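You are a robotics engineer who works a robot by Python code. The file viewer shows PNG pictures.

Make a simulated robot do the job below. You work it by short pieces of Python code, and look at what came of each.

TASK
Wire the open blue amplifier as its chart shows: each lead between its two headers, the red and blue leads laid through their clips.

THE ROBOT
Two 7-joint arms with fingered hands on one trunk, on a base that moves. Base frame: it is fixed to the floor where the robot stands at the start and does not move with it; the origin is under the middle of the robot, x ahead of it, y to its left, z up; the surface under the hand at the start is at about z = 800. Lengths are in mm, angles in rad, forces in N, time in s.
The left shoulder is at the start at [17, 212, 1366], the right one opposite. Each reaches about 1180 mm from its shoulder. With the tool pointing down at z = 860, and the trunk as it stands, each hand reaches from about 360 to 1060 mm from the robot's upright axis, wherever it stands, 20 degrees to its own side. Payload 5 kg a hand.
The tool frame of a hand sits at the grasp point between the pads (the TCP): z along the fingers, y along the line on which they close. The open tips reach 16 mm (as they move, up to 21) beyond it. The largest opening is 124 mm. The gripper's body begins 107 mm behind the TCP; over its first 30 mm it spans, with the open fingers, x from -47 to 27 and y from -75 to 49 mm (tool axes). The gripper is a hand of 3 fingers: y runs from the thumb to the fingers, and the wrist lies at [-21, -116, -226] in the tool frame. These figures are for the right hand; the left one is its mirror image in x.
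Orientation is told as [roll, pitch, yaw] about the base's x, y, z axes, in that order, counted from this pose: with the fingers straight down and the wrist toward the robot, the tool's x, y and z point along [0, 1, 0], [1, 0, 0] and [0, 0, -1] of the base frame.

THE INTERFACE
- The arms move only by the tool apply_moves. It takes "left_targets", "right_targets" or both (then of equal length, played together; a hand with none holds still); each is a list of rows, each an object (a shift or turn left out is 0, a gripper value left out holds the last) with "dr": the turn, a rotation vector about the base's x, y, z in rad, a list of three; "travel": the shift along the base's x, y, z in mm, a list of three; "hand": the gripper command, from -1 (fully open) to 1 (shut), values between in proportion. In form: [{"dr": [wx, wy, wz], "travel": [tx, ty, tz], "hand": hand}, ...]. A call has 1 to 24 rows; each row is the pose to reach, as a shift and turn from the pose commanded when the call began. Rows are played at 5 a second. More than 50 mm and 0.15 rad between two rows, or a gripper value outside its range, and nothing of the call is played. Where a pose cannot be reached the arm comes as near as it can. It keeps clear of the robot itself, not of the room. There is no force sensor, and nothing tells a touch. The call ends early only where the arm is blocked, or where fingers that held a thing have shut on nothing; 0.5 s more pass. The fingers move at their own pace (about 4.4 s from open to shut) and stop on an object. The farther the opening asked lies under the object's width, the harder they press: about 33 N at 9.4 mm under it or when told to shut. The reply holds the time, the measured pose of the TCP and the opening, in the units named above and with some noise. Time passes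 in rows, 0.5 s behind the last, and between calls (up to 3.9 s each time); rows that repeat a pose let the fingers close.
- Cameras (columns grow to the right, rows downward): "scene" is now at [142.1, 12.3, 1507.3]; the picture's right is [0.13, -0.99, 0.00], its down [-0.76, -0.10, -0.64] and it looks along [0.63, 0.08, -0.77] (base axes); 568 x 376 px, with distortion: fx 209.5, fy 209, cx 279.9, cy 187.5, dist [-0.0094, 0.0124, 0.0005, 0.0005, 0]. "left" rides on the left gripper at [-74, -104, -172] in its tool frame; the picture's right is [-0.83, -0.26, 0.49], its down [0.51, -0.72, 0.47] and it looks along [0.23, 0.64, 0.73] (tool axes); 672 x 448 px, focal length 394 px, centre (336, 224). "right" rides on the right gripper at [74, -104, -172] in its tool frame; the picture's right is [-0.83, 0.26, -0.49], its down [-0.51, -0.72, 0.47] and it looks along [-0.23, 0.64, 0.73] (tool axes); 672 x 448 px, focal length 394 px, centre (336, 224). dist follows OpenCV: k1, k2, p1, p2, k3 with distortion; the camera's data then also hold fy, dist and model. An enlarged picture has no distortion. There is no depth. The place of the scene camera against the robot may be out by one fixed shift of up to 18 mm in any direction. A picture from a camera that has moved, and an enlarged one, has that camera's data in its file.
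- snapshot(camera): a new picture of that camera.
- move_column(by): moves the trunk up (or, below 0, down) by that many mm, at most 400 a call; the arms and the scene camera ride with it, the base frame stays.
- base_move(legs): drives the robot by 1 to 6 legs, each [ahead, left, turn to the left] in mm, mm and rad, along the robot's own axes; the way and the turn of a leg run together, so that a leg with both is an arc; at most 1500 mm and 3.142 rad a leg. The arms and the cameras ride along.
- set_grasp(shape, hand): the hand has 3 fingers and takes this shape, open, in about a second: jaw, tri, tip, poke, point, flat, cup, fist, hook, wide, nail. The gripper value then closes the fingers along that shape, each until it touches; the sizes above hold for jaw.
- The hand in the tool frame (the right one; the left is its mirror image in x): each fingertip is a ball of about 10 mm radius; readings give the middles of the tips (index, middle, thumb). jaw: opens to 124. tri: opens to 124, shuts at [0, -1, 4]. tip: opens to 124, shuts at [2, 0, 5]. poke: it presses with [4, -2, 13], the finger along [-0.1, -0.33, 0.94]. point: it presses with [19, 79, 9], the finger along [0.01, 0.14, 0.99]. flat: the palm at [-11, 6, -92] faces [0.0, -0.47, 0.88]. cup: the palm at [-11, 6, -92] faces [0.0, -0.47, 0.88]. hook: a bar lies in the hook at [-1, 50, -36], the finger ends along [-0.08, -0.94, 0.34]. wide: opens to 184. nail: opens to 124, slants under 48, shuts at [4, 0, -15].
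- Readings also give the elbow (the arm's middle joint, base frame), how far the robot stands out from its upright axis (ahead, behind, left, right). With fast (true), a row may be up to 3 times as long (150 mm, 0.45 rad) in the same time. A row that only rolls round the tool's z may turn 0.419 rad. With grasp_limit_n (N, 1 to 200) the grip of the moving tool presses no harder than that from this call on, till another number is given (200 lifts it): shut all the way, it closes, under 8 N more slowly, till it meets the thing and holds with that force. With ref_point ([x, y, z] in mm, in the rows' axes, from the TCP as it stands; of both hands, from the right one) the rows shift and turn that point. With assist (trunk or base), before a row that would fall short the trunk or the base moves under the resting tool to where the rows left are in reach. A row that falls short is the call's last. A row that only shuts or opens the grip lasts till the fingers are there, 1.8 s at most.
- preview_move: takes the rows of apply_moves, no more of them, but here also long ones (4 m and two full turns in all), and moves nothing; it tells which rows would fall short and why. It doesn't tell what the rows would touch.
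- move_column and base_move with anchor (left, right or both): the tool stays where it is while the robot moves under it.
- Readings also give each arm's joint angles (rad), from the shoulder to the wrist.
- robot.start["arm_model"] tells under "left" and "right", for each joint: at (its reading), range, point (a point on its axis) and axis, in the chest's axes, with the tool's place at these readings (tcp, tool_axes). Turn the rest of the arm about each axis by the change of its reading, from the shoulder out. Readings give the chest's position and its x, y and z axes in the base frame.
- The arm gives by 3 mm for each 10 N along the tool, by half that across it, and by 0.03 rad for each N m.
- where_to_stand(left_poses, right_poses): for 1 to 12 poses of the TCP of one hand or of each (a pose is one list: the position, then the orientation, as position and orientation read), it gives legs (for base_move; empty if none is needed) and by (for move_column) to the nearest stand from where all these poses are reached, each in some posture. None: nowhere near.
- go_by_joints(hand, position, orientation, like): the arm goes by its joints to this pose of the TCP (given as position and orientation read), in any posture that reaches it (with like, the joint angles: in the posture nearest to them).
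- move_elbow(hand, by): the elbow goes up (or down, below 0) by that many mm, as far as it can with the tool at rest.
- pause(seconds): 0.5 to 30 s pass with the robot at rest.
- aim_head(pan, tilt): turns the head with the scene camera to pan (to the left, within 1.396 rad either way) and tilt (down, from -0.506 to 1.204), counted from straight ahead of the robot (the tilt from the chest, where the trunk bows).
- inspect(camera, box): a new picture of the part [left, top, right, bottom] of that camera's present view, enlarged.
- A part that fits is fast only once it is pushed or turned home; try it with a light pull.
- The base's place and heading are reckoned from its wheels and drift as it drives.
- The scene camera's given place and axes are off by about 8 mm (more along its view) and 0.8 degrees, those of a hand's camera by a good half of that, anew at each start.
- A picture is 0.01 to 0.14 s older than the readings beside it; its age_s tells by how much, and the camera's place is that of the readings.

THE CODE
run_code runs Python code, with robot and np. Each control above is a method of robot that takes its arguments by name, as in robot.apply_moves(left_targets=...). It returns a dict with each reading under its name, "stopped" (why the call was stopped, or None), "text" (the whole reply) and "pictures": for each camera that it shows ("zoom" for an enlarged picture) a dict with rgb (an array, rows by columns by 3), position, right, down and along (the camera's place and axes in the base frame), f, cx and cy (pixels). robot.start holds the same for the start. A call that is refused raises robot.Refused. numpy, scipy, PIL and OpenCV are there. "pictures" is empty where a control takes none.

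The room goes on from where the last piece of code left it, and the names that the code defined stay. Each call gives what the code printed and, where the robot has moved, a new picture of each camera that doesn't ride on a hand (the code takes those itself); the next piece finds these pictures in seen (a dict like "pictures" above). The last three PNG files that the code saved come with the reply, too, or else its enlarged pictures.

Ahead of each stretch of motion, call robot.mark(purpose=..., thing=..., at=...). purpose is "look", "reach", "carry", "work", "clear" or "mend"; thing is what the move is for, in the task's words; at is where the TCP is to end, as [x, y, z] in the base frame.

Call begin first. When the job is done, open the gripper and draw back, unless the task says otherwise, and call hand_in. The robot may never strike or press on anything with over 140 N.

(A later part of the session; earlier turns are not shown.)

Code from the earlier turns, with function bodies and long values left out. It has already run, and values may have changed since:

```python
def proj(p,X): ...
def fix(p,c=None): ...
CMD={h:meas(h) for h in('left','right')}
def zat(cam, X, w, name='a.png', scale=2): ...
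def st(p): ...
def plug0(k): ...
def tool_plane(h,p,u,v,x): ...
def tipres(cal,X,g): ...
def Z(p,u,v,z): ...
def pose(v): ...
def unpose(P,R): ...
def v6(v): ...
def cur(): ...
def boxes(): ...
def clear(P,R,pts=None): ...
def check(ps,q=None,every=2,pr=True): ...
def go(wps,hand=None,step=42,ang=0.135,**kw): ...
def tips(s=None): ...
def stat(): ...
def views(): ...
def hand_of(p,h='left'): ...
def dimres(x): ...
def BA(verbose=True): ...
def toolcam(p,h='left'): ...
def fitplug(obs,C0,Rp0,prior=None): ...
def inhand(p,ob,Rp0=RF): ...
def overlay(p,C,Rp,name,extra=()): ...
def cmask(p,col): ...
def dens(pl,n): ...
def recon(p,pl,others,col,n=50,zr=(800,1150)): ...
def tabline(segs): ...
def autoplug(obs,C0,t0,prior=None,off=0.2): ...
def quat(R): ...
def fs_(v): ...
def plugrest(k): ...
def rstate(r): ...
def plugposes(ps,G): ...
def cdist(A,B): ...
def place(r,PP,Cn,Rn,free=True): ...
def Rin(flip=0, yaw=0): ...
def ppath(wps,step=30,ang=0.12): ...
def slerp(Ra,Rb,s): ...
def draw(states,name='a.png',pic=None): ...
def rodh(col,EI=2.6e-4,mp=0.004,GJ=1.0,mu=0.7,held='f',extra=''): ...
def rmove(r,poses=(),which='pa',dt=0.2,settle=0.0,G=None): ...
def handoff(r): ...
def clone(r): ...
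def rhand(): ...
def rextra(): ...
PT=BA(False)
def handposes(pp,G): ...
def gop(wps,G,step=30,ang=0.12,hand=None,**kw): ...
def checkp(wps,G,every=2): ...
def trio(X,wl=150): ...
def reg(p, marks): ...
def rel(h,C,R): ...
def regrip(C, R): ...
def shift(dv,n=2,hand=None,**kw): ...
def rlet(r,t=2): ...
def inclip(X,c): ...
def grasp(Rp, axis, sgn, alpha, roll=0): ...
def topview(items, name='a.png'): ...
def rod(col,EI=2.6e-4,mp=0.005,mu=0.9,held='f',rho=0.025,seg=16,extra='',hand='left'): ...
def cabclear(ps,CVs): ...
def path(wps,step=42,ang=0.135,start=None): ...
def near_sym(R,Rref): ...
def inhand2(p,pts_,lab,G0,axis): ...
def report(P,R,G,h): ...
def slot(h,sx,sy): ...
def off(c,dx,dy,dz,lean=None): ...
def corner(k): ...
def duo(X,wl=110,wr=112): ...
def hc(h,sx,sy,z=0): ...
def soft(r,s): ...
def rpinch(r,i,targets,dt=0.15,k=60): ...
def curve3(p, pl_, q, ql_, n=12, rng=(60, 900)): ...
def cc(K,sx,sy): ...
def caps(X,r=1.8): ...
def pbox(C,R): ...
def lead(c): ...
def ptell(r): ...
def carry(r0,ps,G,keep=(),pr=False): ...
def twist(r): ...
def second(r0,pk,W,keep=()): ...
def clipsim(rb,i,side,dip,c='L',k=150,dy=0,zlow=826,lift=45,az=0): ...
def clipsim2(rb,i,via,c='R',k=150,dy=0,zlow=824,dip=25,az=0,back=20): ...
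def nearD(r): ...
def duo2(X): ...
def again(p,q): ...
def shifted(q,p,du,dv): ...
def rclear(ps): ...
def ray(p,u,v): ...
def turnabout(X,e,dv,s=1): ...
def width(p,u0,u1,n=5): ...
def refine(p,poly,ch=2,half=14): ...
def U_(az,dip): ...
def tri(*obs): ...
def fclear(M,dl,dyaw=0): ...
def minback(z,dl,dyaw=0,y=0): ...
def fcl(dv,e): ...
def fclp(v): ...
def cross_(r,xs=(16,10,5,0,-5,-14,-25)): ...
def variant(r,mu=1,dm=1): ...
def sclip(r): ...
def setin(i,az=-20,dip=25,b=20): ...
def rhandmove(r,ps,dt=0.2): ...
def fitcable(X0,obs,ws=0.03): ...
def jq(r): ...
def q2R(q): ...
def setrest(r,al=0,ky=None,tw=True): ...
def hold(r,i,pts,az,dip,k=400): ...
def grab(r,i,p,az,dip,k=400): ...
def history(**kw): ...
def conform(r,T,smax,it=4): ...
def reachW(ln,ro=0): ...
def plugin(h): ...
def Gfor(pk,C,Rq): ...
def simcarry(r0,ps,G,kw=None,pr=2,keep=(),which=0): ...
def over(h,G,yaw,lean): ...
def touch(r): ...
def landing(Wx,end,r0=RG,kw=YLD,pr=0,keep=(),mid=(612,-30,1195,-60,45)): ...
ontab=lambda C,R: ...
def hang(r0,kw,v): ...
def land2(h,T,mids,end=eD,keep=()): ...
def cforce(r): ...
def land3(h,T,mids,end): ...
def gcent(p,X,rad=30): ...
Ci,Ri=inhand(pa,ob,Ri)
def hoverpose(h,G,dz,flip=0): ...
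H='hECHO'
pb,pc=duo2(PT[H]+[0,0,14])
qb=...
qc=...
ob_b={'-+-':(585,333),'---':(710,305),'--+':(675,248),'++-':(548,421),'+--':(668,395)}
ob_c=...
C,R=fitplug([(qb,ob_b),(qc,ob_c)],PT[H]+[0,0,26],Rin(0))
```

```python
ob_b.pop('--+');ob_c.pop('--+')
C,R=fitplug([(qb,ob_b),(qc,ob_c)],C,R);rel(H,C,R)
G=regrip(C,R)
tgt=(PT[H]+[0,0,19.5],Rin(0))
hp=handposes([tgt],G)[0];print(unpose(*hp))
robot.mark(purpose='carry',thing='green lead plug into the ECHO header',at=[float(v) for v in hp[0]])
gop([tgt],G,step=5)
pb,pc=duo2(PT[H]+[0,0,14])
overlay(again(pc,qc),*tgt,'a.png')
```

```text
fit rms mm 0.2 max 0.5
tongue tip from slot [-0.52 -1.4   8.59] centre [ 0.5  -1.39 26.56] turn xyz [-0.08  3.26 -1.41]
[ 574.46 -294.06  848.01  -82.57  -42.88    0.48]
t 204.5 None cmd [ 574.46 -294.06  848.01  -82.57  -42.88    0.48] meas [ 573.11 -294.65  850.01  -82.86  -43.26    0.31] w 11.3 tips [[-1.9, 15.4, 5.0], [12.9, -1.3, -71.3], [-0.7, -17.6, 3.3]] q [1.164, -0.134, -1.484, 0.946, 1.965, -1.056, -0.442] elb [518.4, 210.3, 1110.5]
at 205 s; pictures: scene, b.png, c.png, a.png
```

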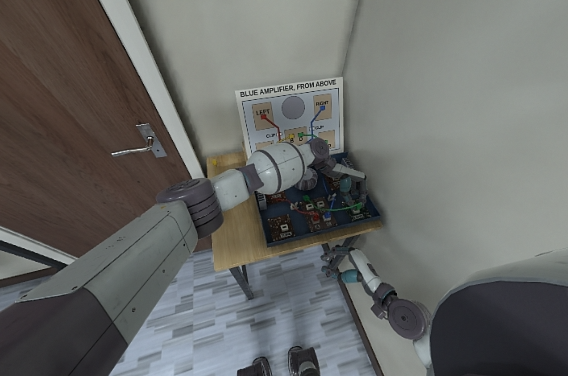

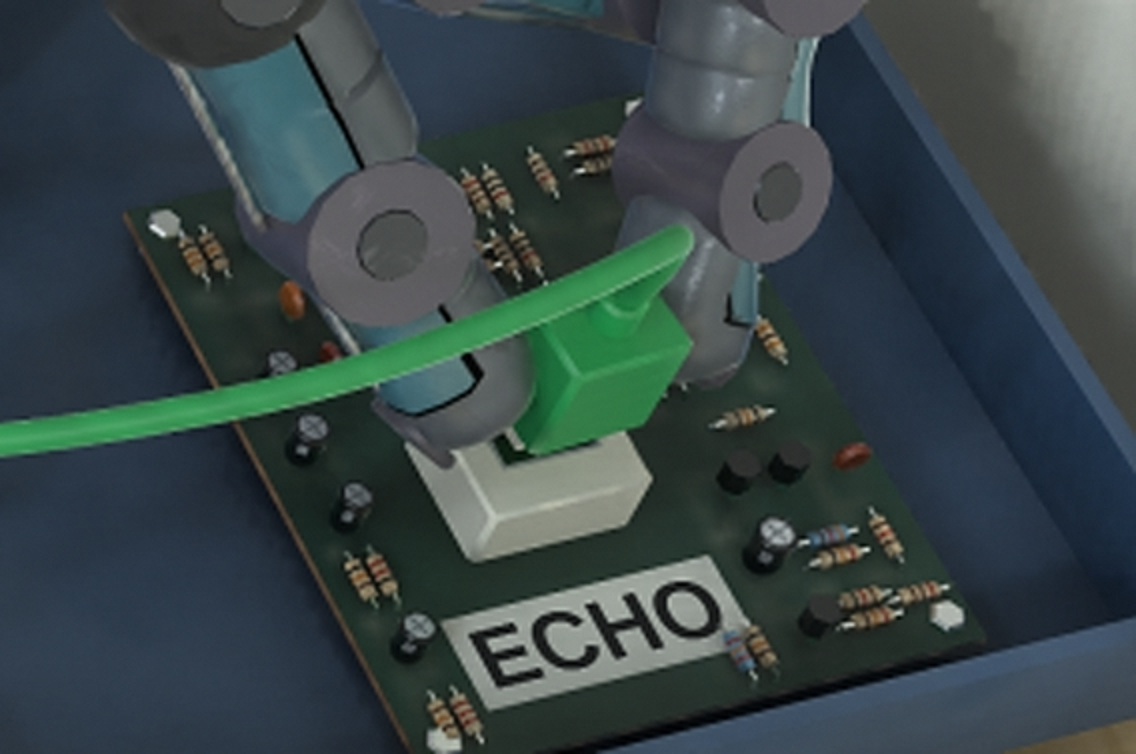

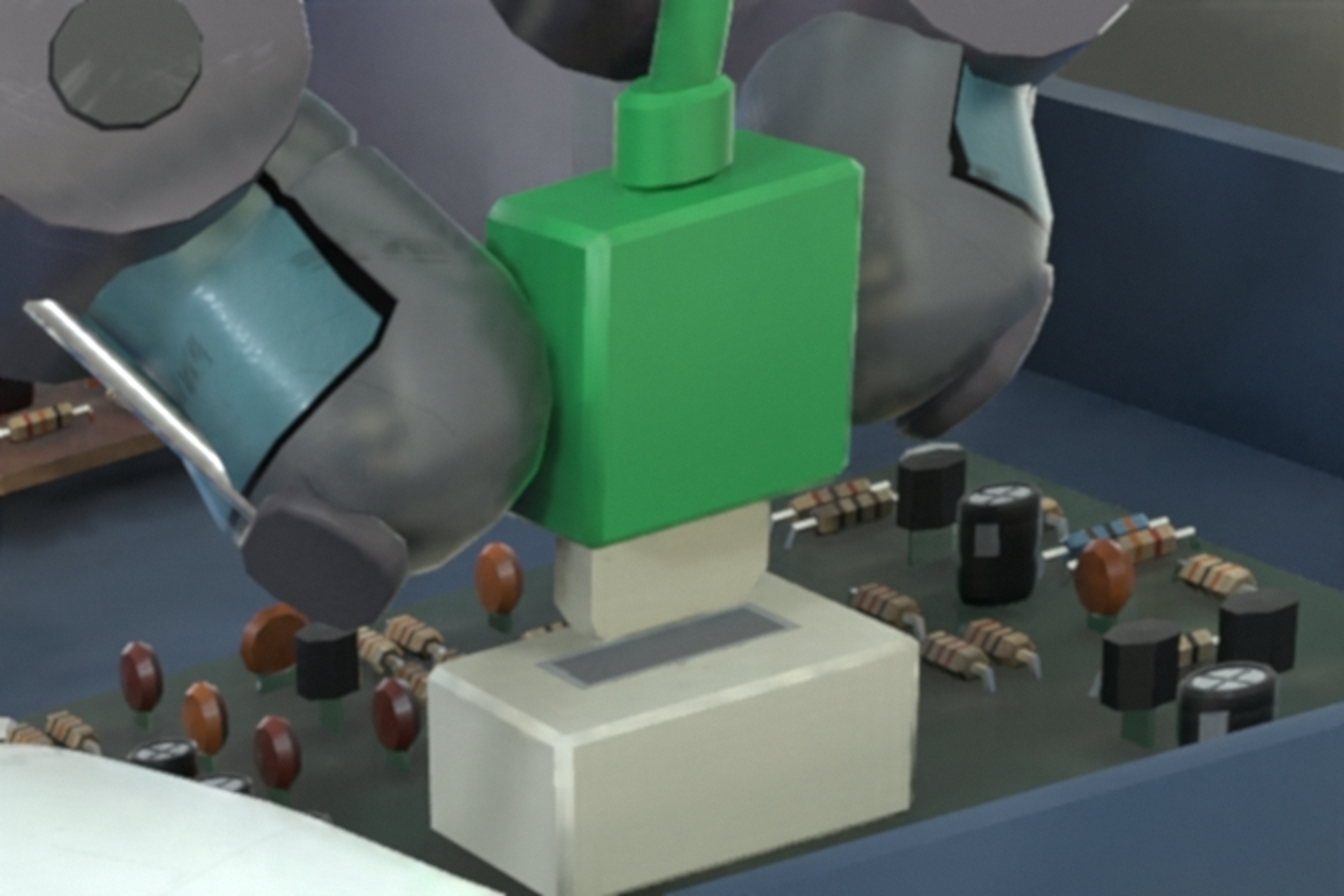

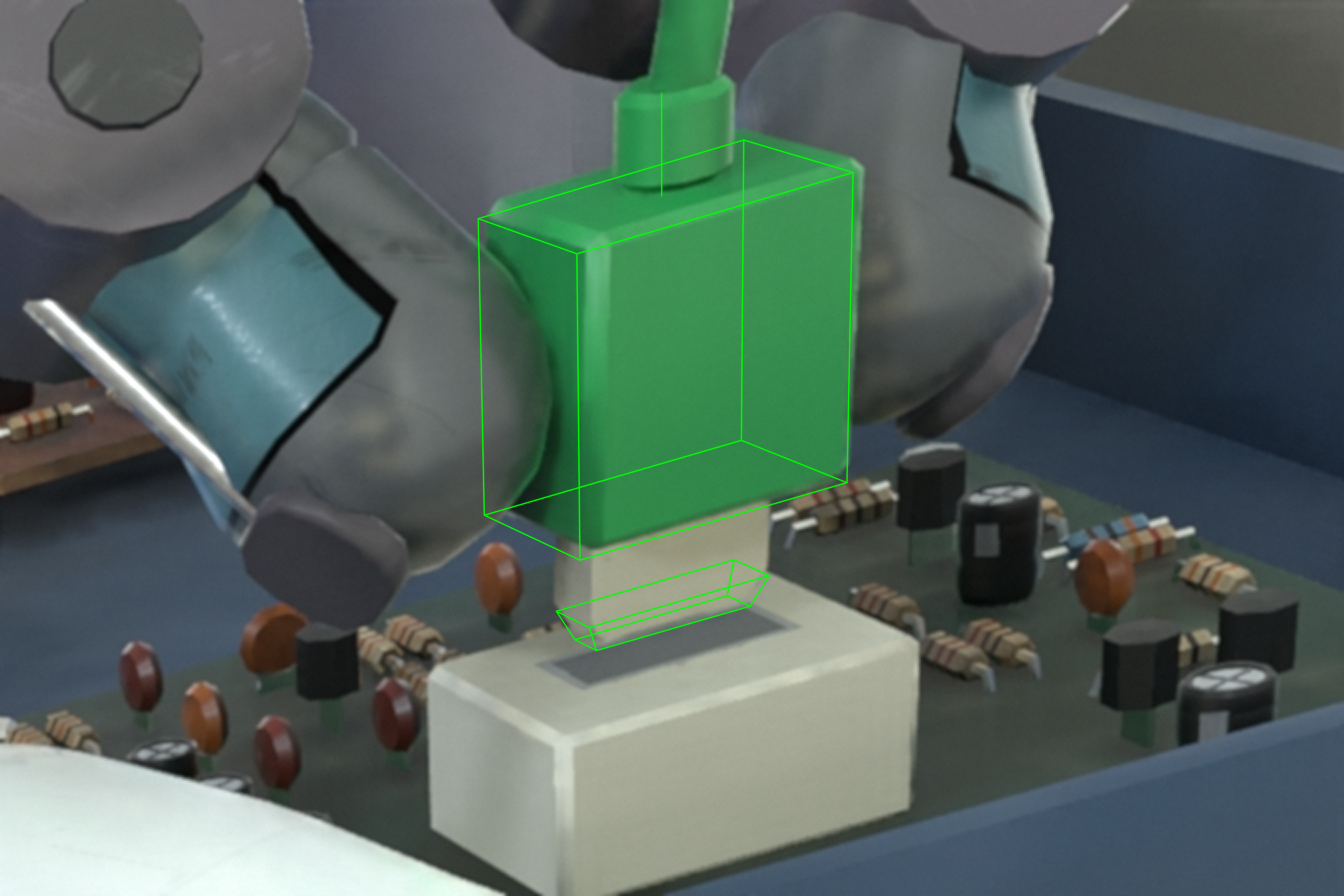

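```python
qb2=shifted(qb,pb,1,0.5);qc2=shifted(qc,pc,4,1)
ob_b={'-+-':(573,377),'---':(692,342),'++-':(531,457),'+--':(647,424)}
ob_c={'-+-':(597,240),'---':(863,161),'-++':(487,203),'++-':(592,551),'+--':(848,470),'s+-':(591,618),'s--':(768,567),'s++':(556,604),'t+-':(603,643),'t--':(750,598)}
C,R=fitplug([(qb2,ob_b),(qc2,ob_c)],*tgt);rel(H,C,R)
overlay(qb2,C,R,'a.png');overlay(qc2,C,R,'b.png')
print((tips()-C)@R)
```

```text
fit rms mm 0.18 max 0.48
tongue tip from slot [-0.71  0.62  2.45] centre [-0.71  0.3  20.45] turn xyz [ 1.01 -0.03  2.9 ]
[[ -0.47 -15.83   2.83]
 [-45.56   4.01  65.22]
 [ -0.43  17.22   3.54]]
at 205 s; pictures: a.png, b.png
```

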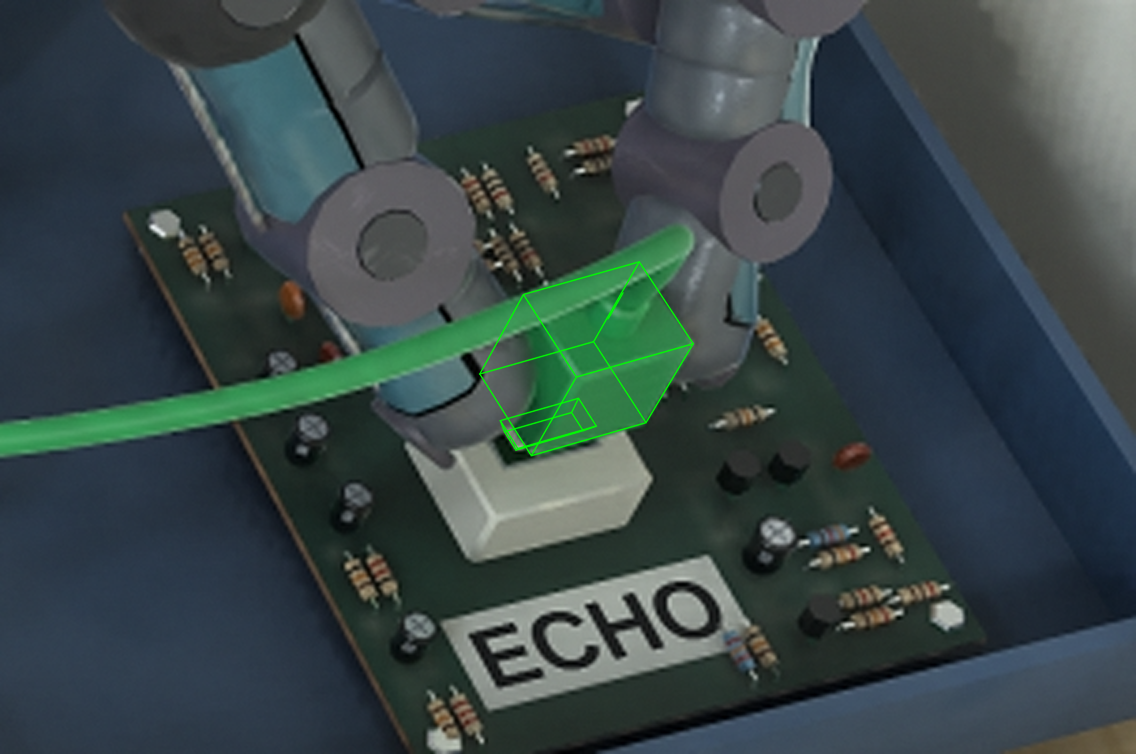

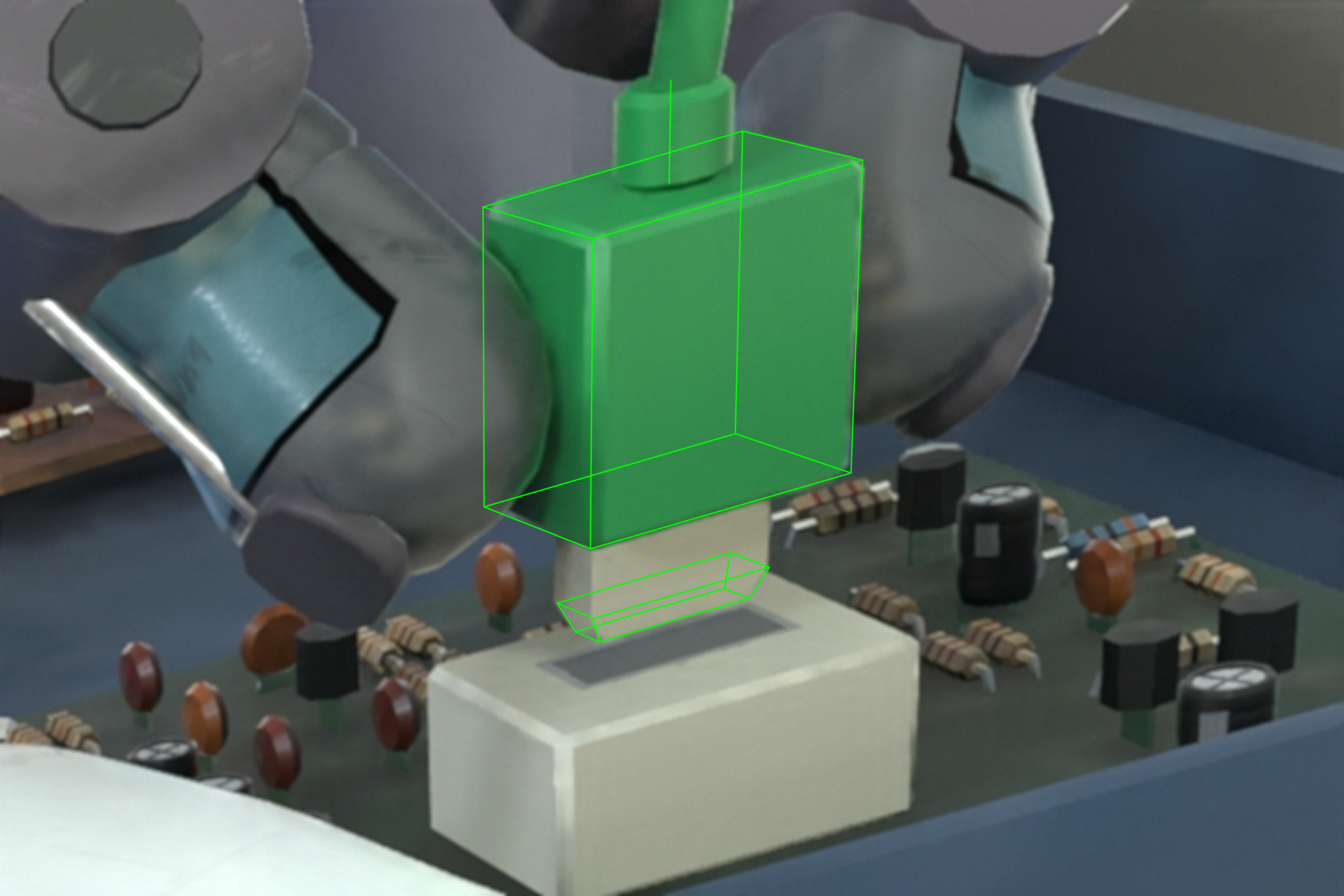

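```python
P0=CMD['left'][0]
robot.mark(purpose='work',thing='press the green plug into the ECHO header',at=[float(v) for v in P0+[0,0,-15]])
shift([0.3,-0.4,-10],n=3)
pb,pc=duo2(PT[H]+[0,0,14])
overlay(again(pc,qc2),PT[H]+[0,0,10],Rin(0),'a.png')
```

```text
t 205.6 None cmd [ 574.76 -294.46  838.01  -82.57  -42.88    0.48] meas [ 575.3  -295.35  843.03  -82.64  -43.54    0.55] w 12.4 tips [[-6.2, 14.7, 5.0], [12.9, -1.3, -71.3], [-1.0, -16.3, 3.3]] q [1.154, -0.145, -1.478, 0.918, 1.965, -1.063, -0.461] elb [510.4, 208.8, 1108.5]
at 206 s; pictures: scene, b.png, c.png, a.png
```

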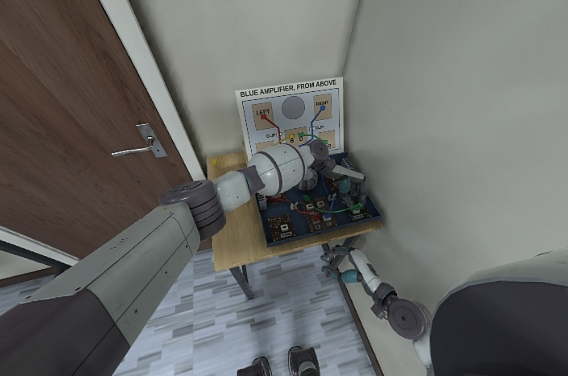

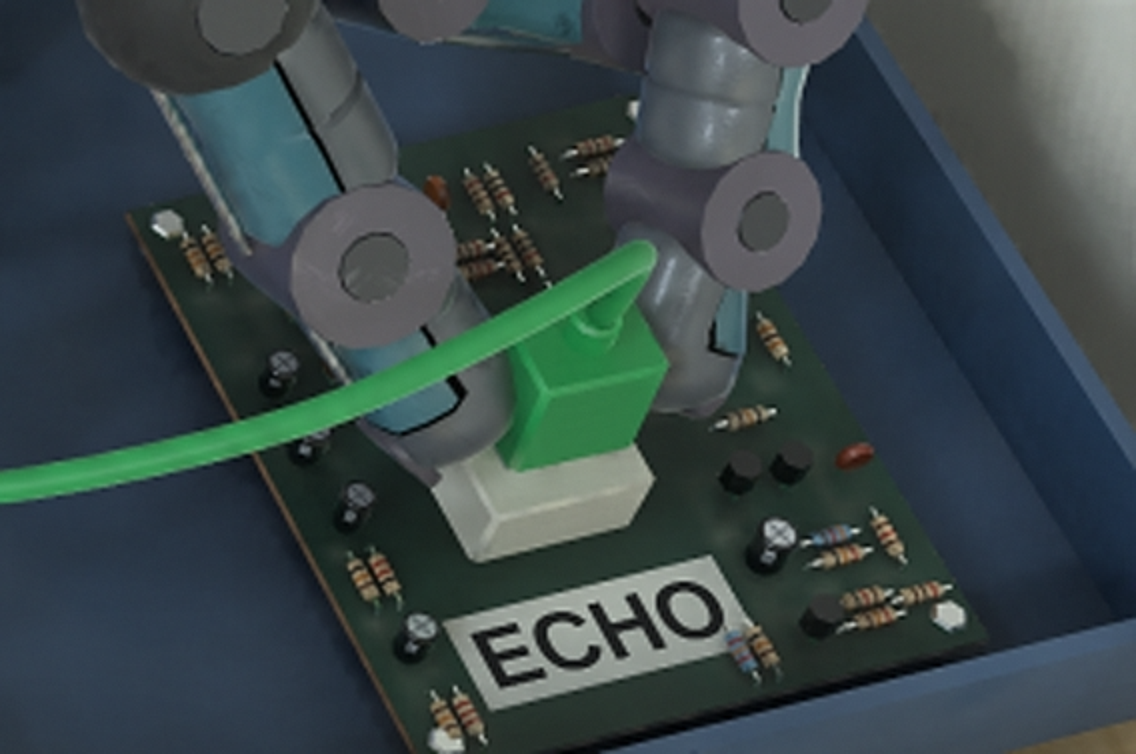

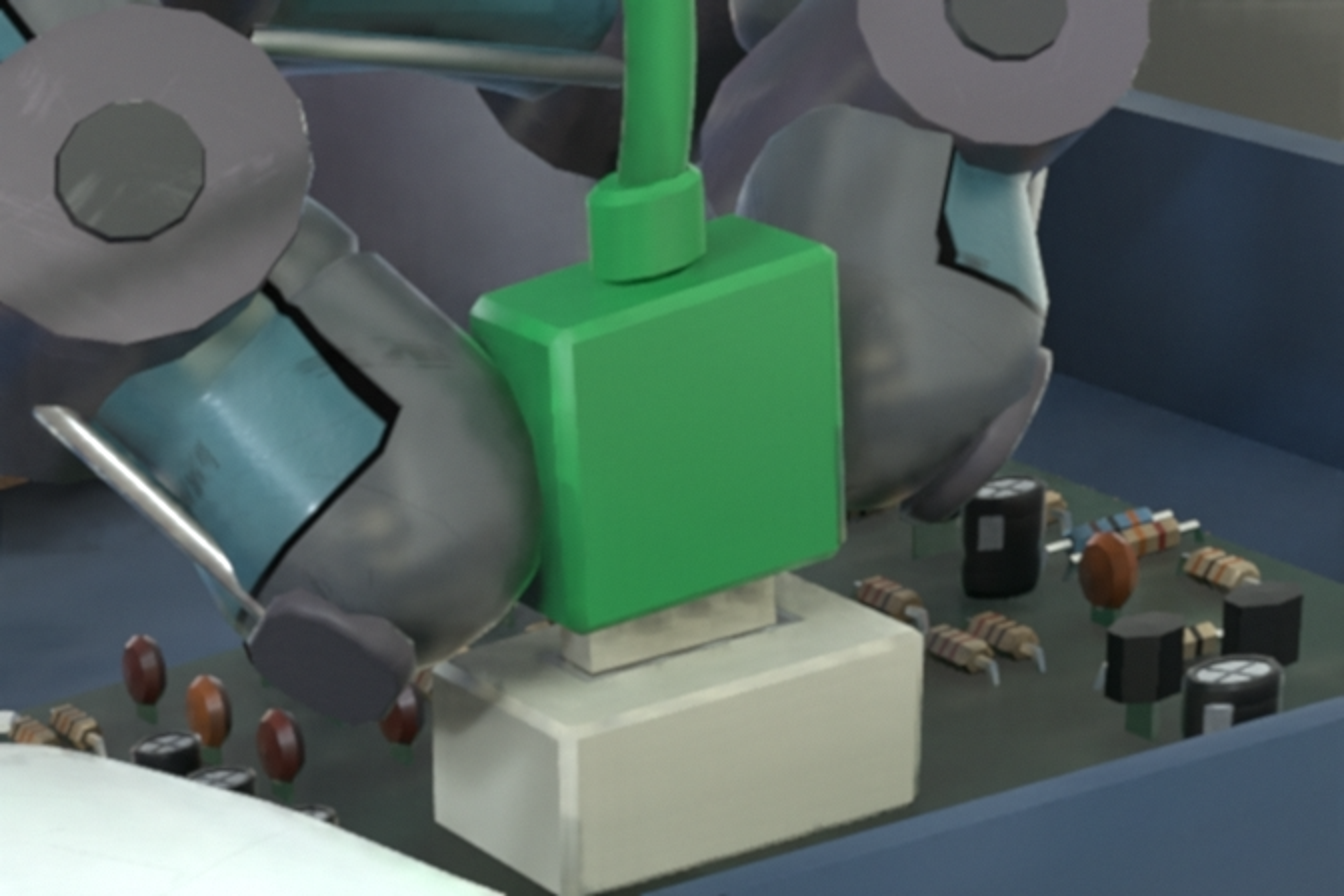

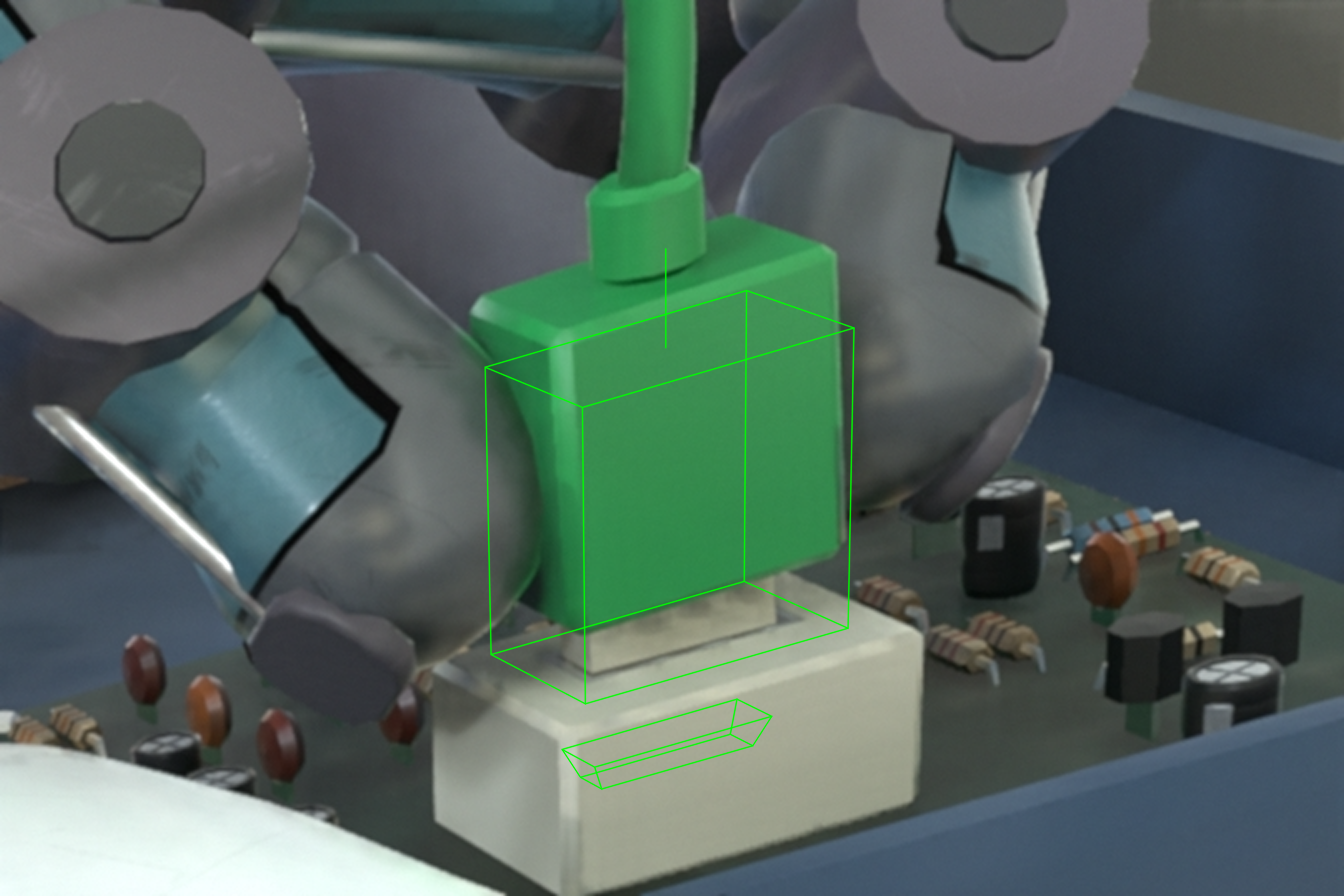

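```python
qb2=shifted(qb,pb,3,0.5);qc2=shifted(qc,pc,9,-7)
ob_b={'-+-':(541,392),'---':(669,365),'++-':(515,473),'+--':(632,447)}
ob_c={'-+-':(562,335),'---':(836,249),'-++':(470,298),'--+':(735,211),'++-':(579,638),'+--':(845,550)}
C,R=fitplug([(qb2,ob_b),(qc2,ob_c)],*tgt);rel(H,C,R)
overlay(qb2,C,R,'a.png');overlay(qc2,C,R,'b.png')
print((tips()-C)@R)
```

```text
fit rms mm 0.24 max 0.62
tongue tip from slot [-0.32  0.06 -3.55] centre [ 0.22  0.8  14.43] turn xyz [-2.39  1.68 -2.27]
[[ -1.52 -16.55   2.31]
 [-46.56   5.87  64.85]
 [ -0.75  14.91   3.19]]
at 206 s; pictures: a.png, b.png
```

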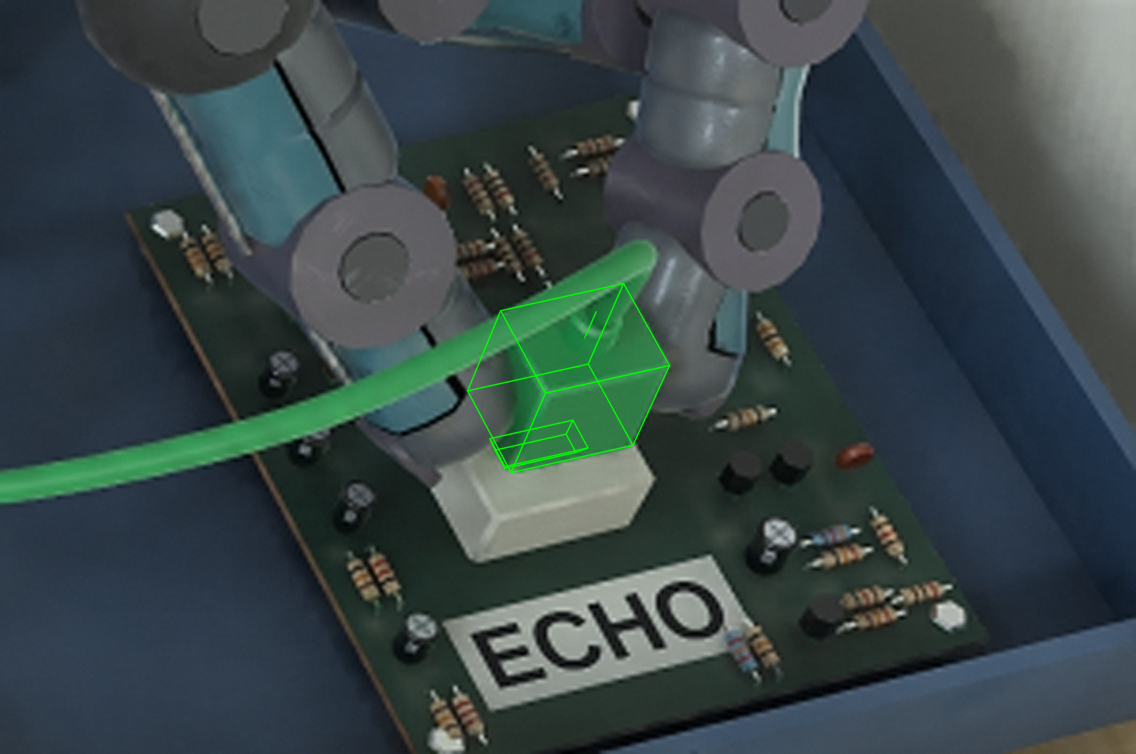

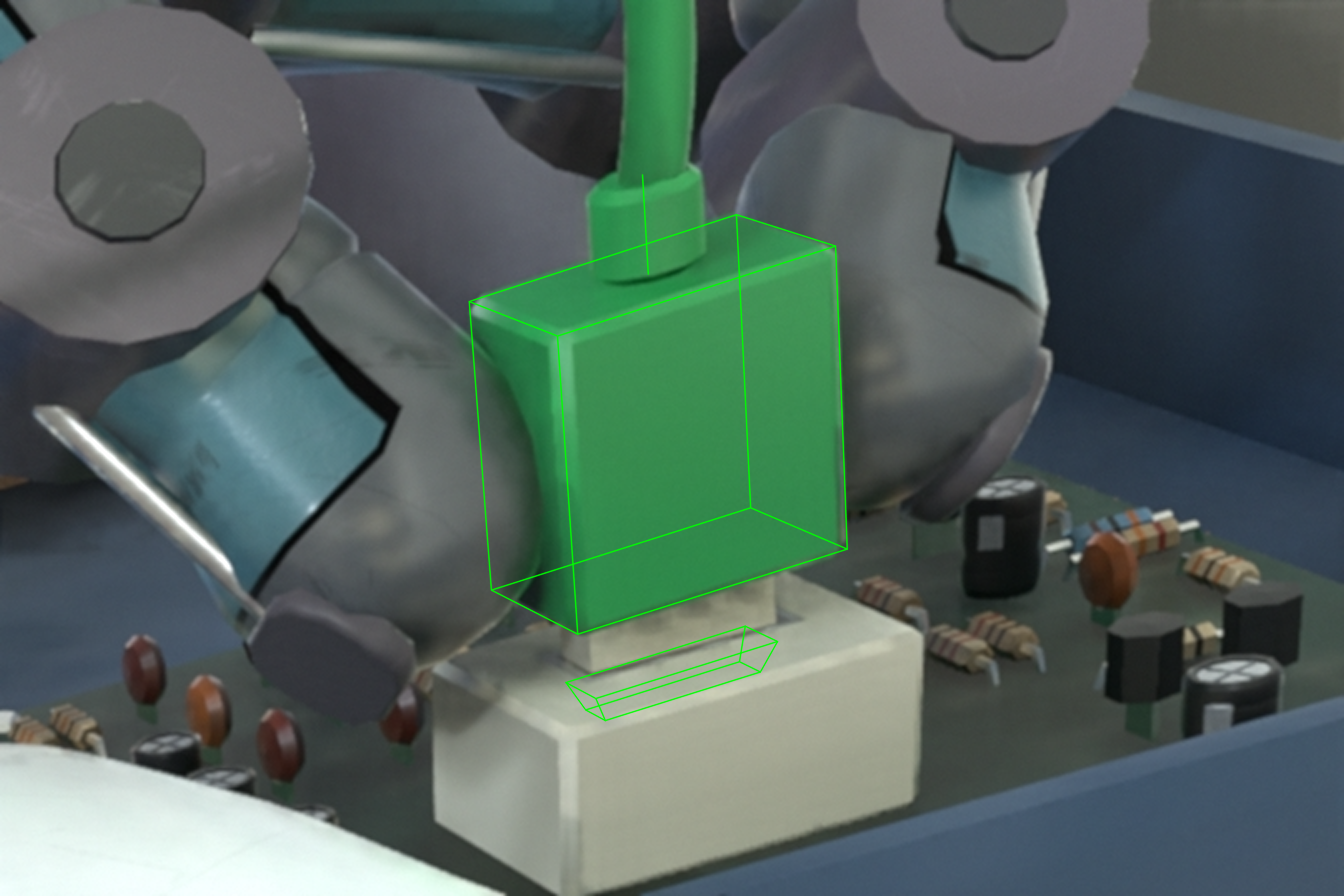

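```python
shift([-1.7,-0.7,-6],n=2)
pb,pc=duo2(PT[H]+[0,0,14])
overlay(again(pc,qc2),PT[H]+[0,0,10],Rin(0),'a.png')
```

```text
t 206.4 None cmd [ 573.06 -295.16  832.01  -82.57  -42.88    0.48] meas [ 573.8  -294.94  837.83  -82.86  -43.54    0.4 ] w 11.0 tips [[-4.9, 15.8, 5.6], [12.9, -1.3, -71.3], [0.0, -16.0, 3.2]] q [1.148, -0.15, -1.477, 0.908, 1.963, -1.065, -0.469] elb [508.7, 205.5, 1105.5]
at 206 s; pictures: scene, b.png, c.png, a.png
```

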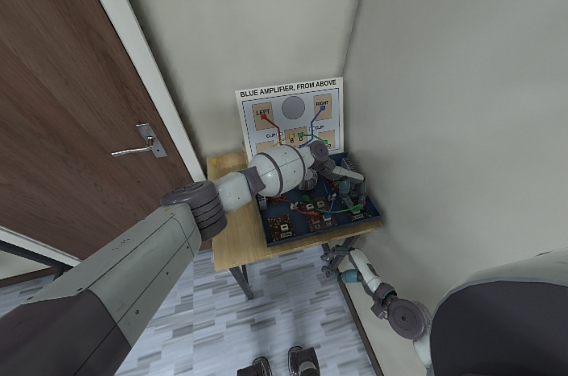

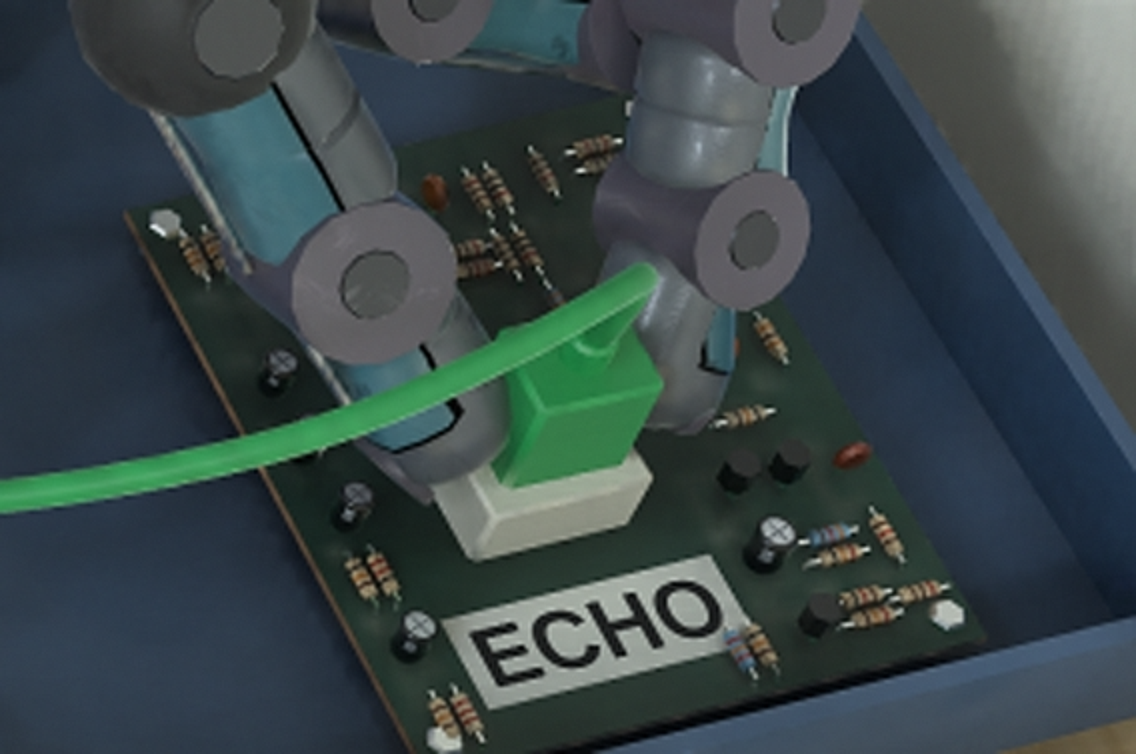

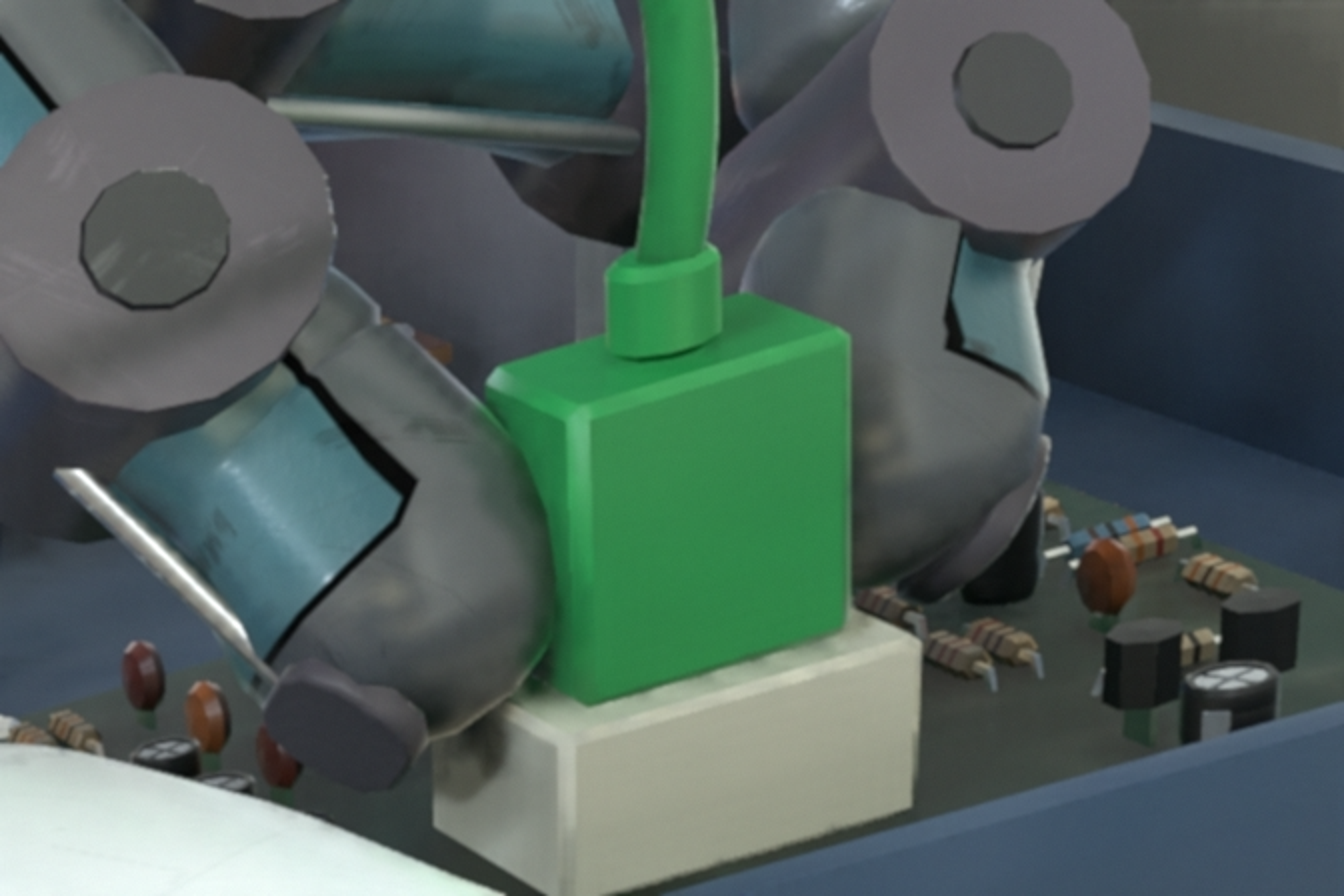

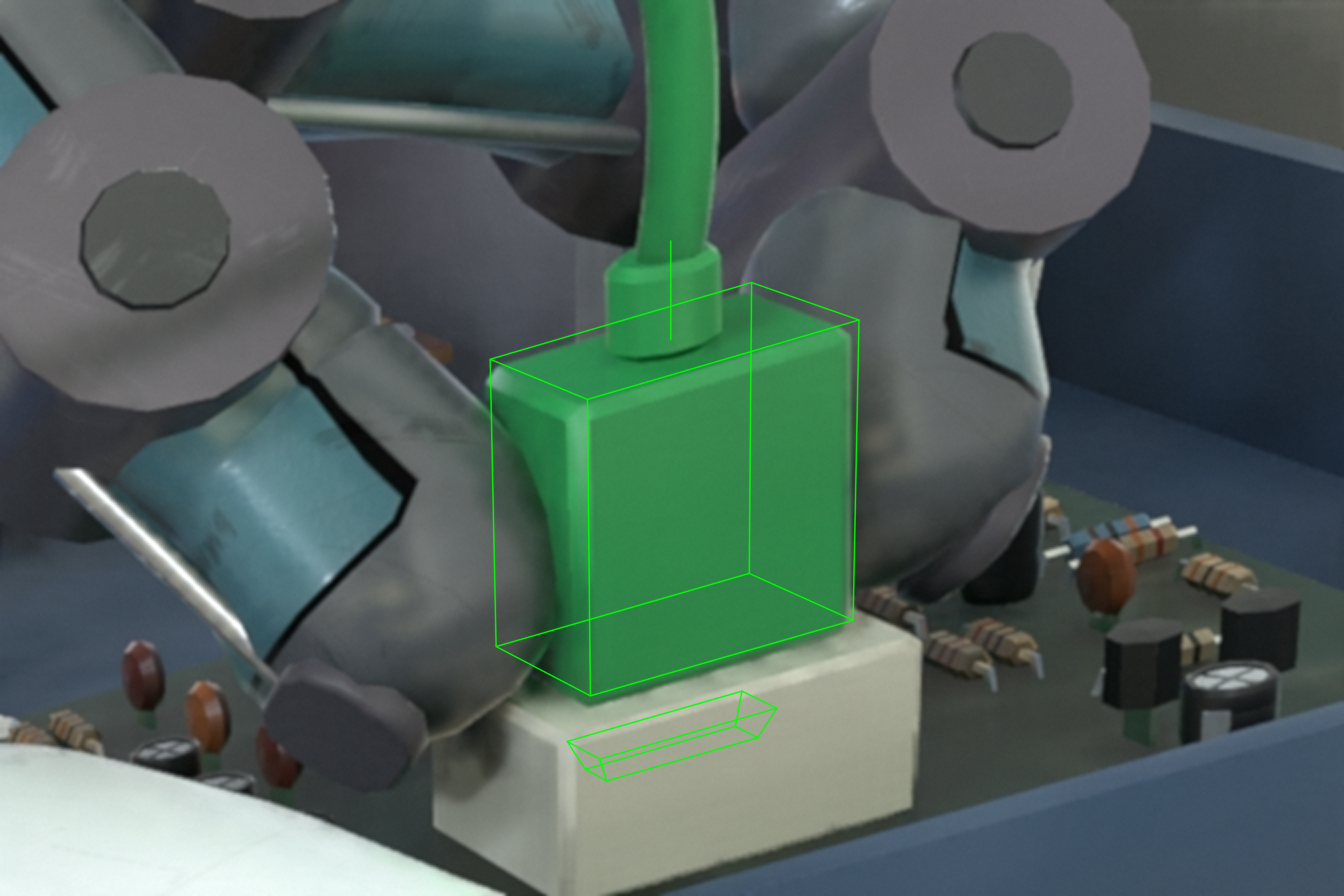

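```python
robot.mark(purpose='work',thing='light pull on the green plug in the ECHO header',at=[float(v) for v in CMD['left'][0]+[1,0.5,9]])
shift([1,0.5,9],n=2)
pb,pc=duo2(PT[H]+[0,0,14])
overlay(shifted(qc,pc,4,1),PT[H]+[0,0,10],Rin(0),'a.png')
```

```text
t 207.1 None cmd [ 574.06 -294.66  841.01  -82.57  -42.88    0.48] meas [ 572.64 -294.35  839.88  -82.87  -42.8     0.31] w 10.6 tips [[-3.4, 15.1, 5.4], [12.9, -1.3, -71.3], [1.5, -16.9, 4.0]] q [1.154, -0.138, -1.48, 0.937, 1.948, -1.052, -0.45] elb [513.4, 209.9, 1106.5]
at 207 s; pictures: scene, b.png, c.png, a.png
```

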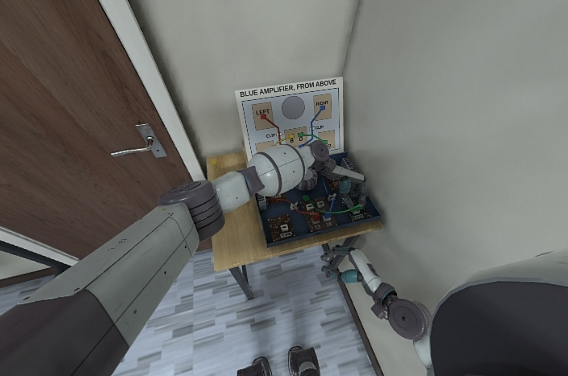

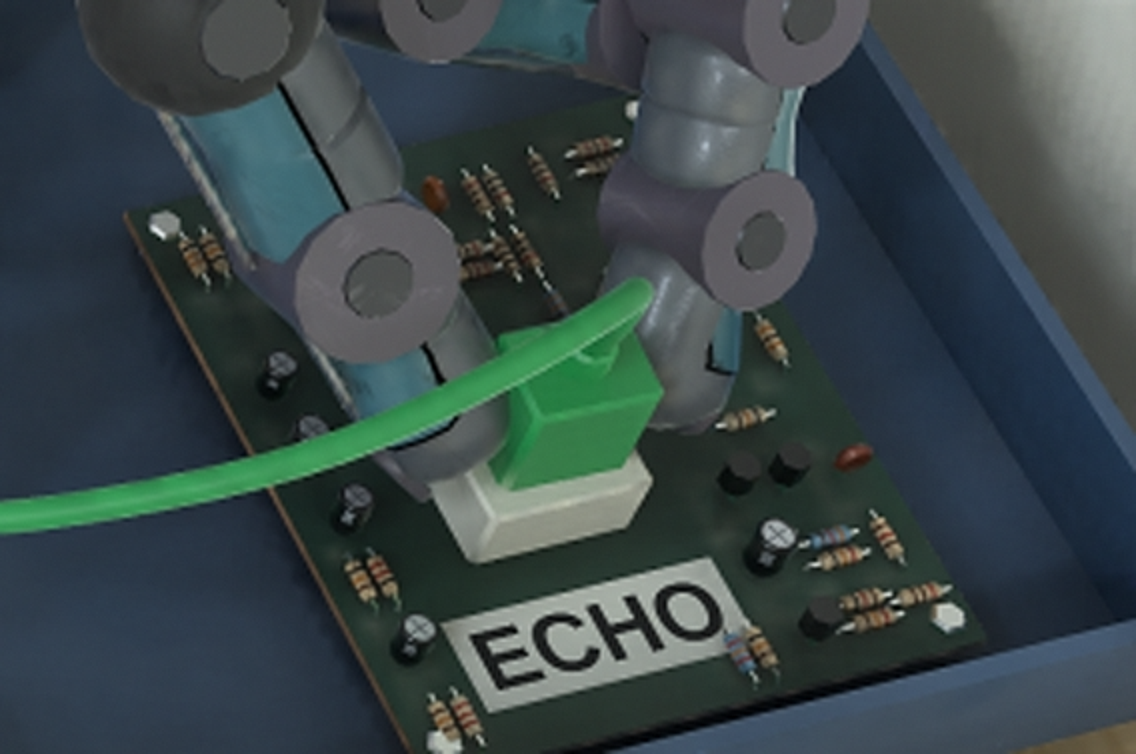

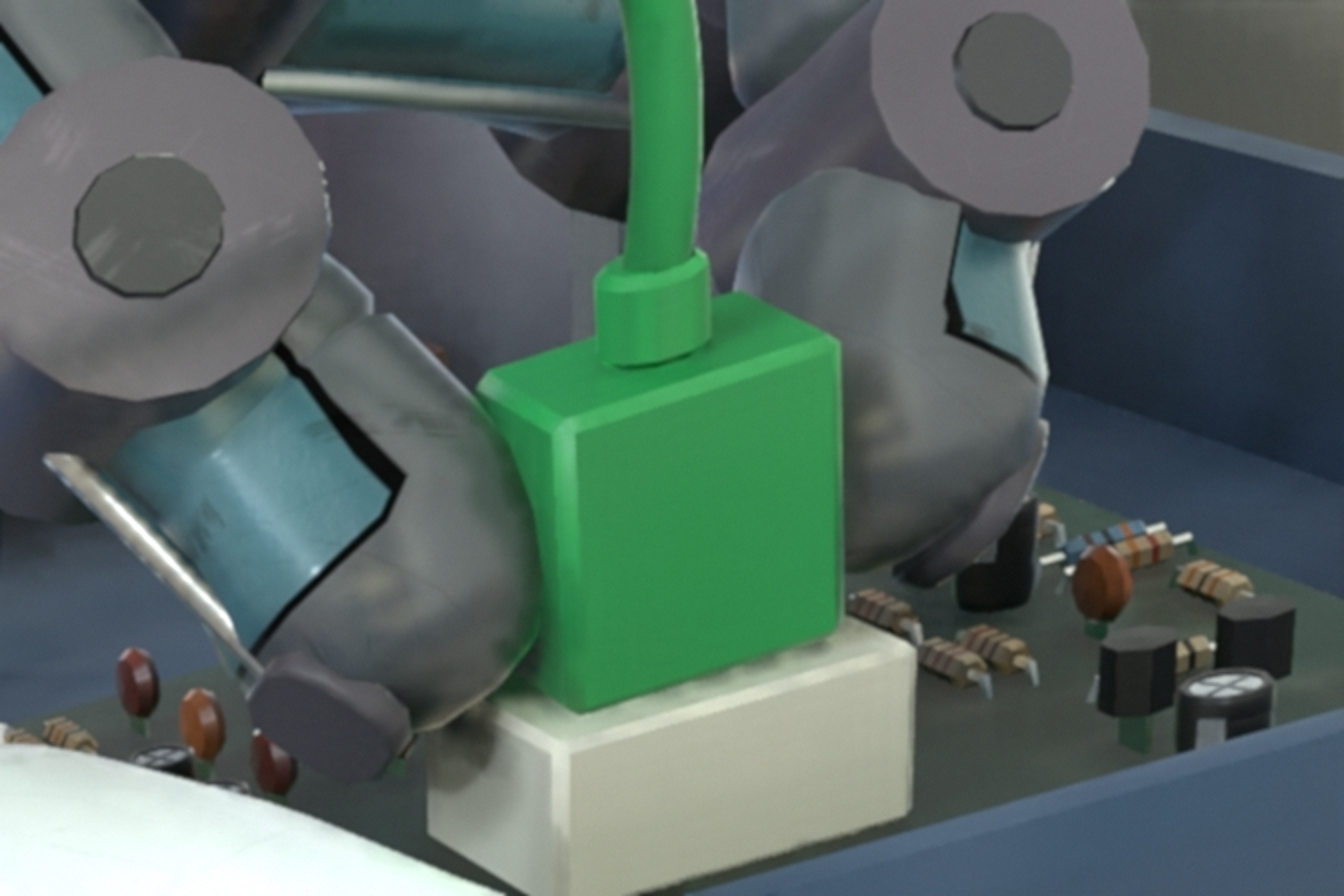

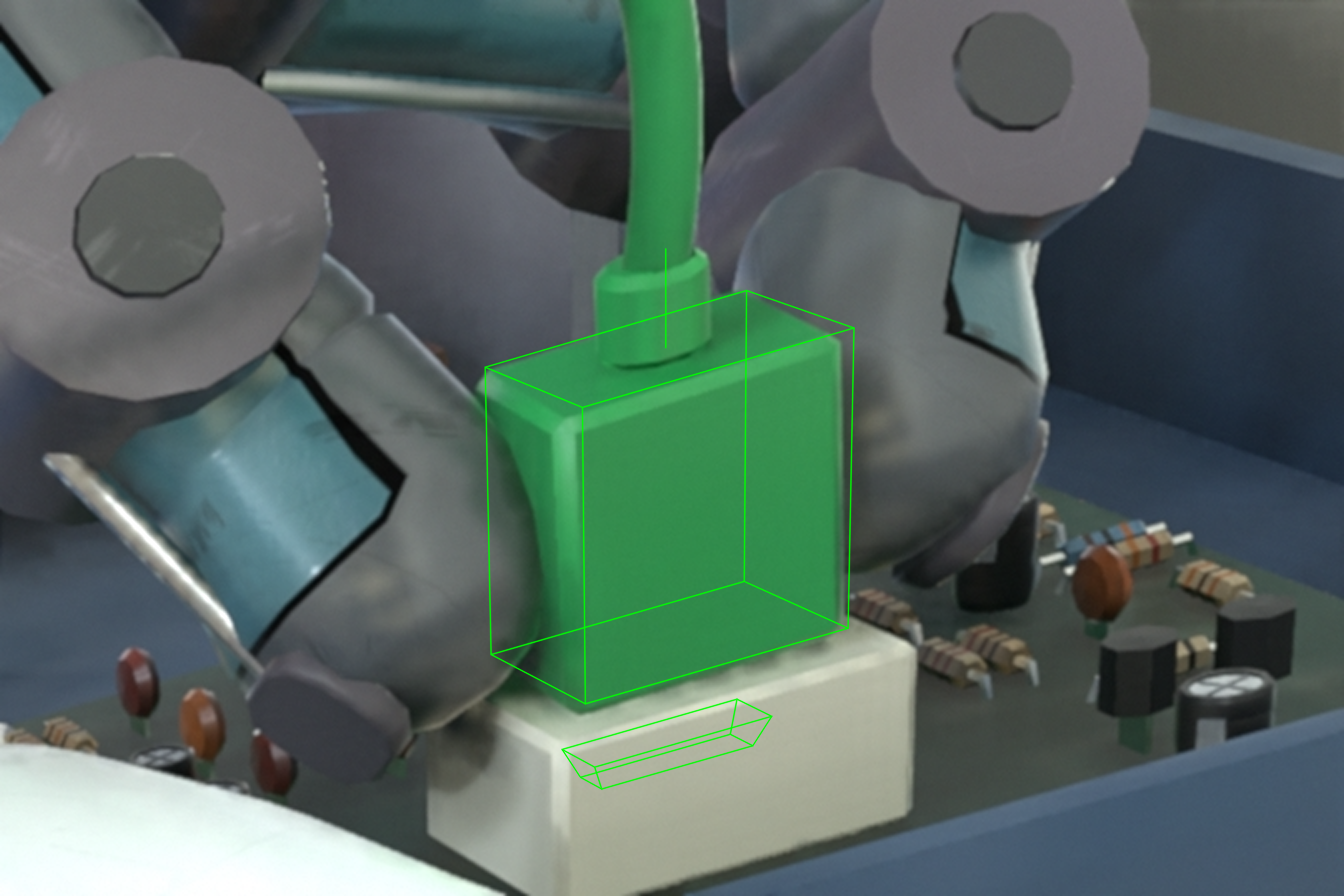

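```python
X=np.array([655,-130,822.])
pa=zat('scene',np.array([620,-190,830.]),110,'a.png')
pb,pc=duo2(X)
```

```text
at 207 s; pictures: a.png, b.png, c.png
```

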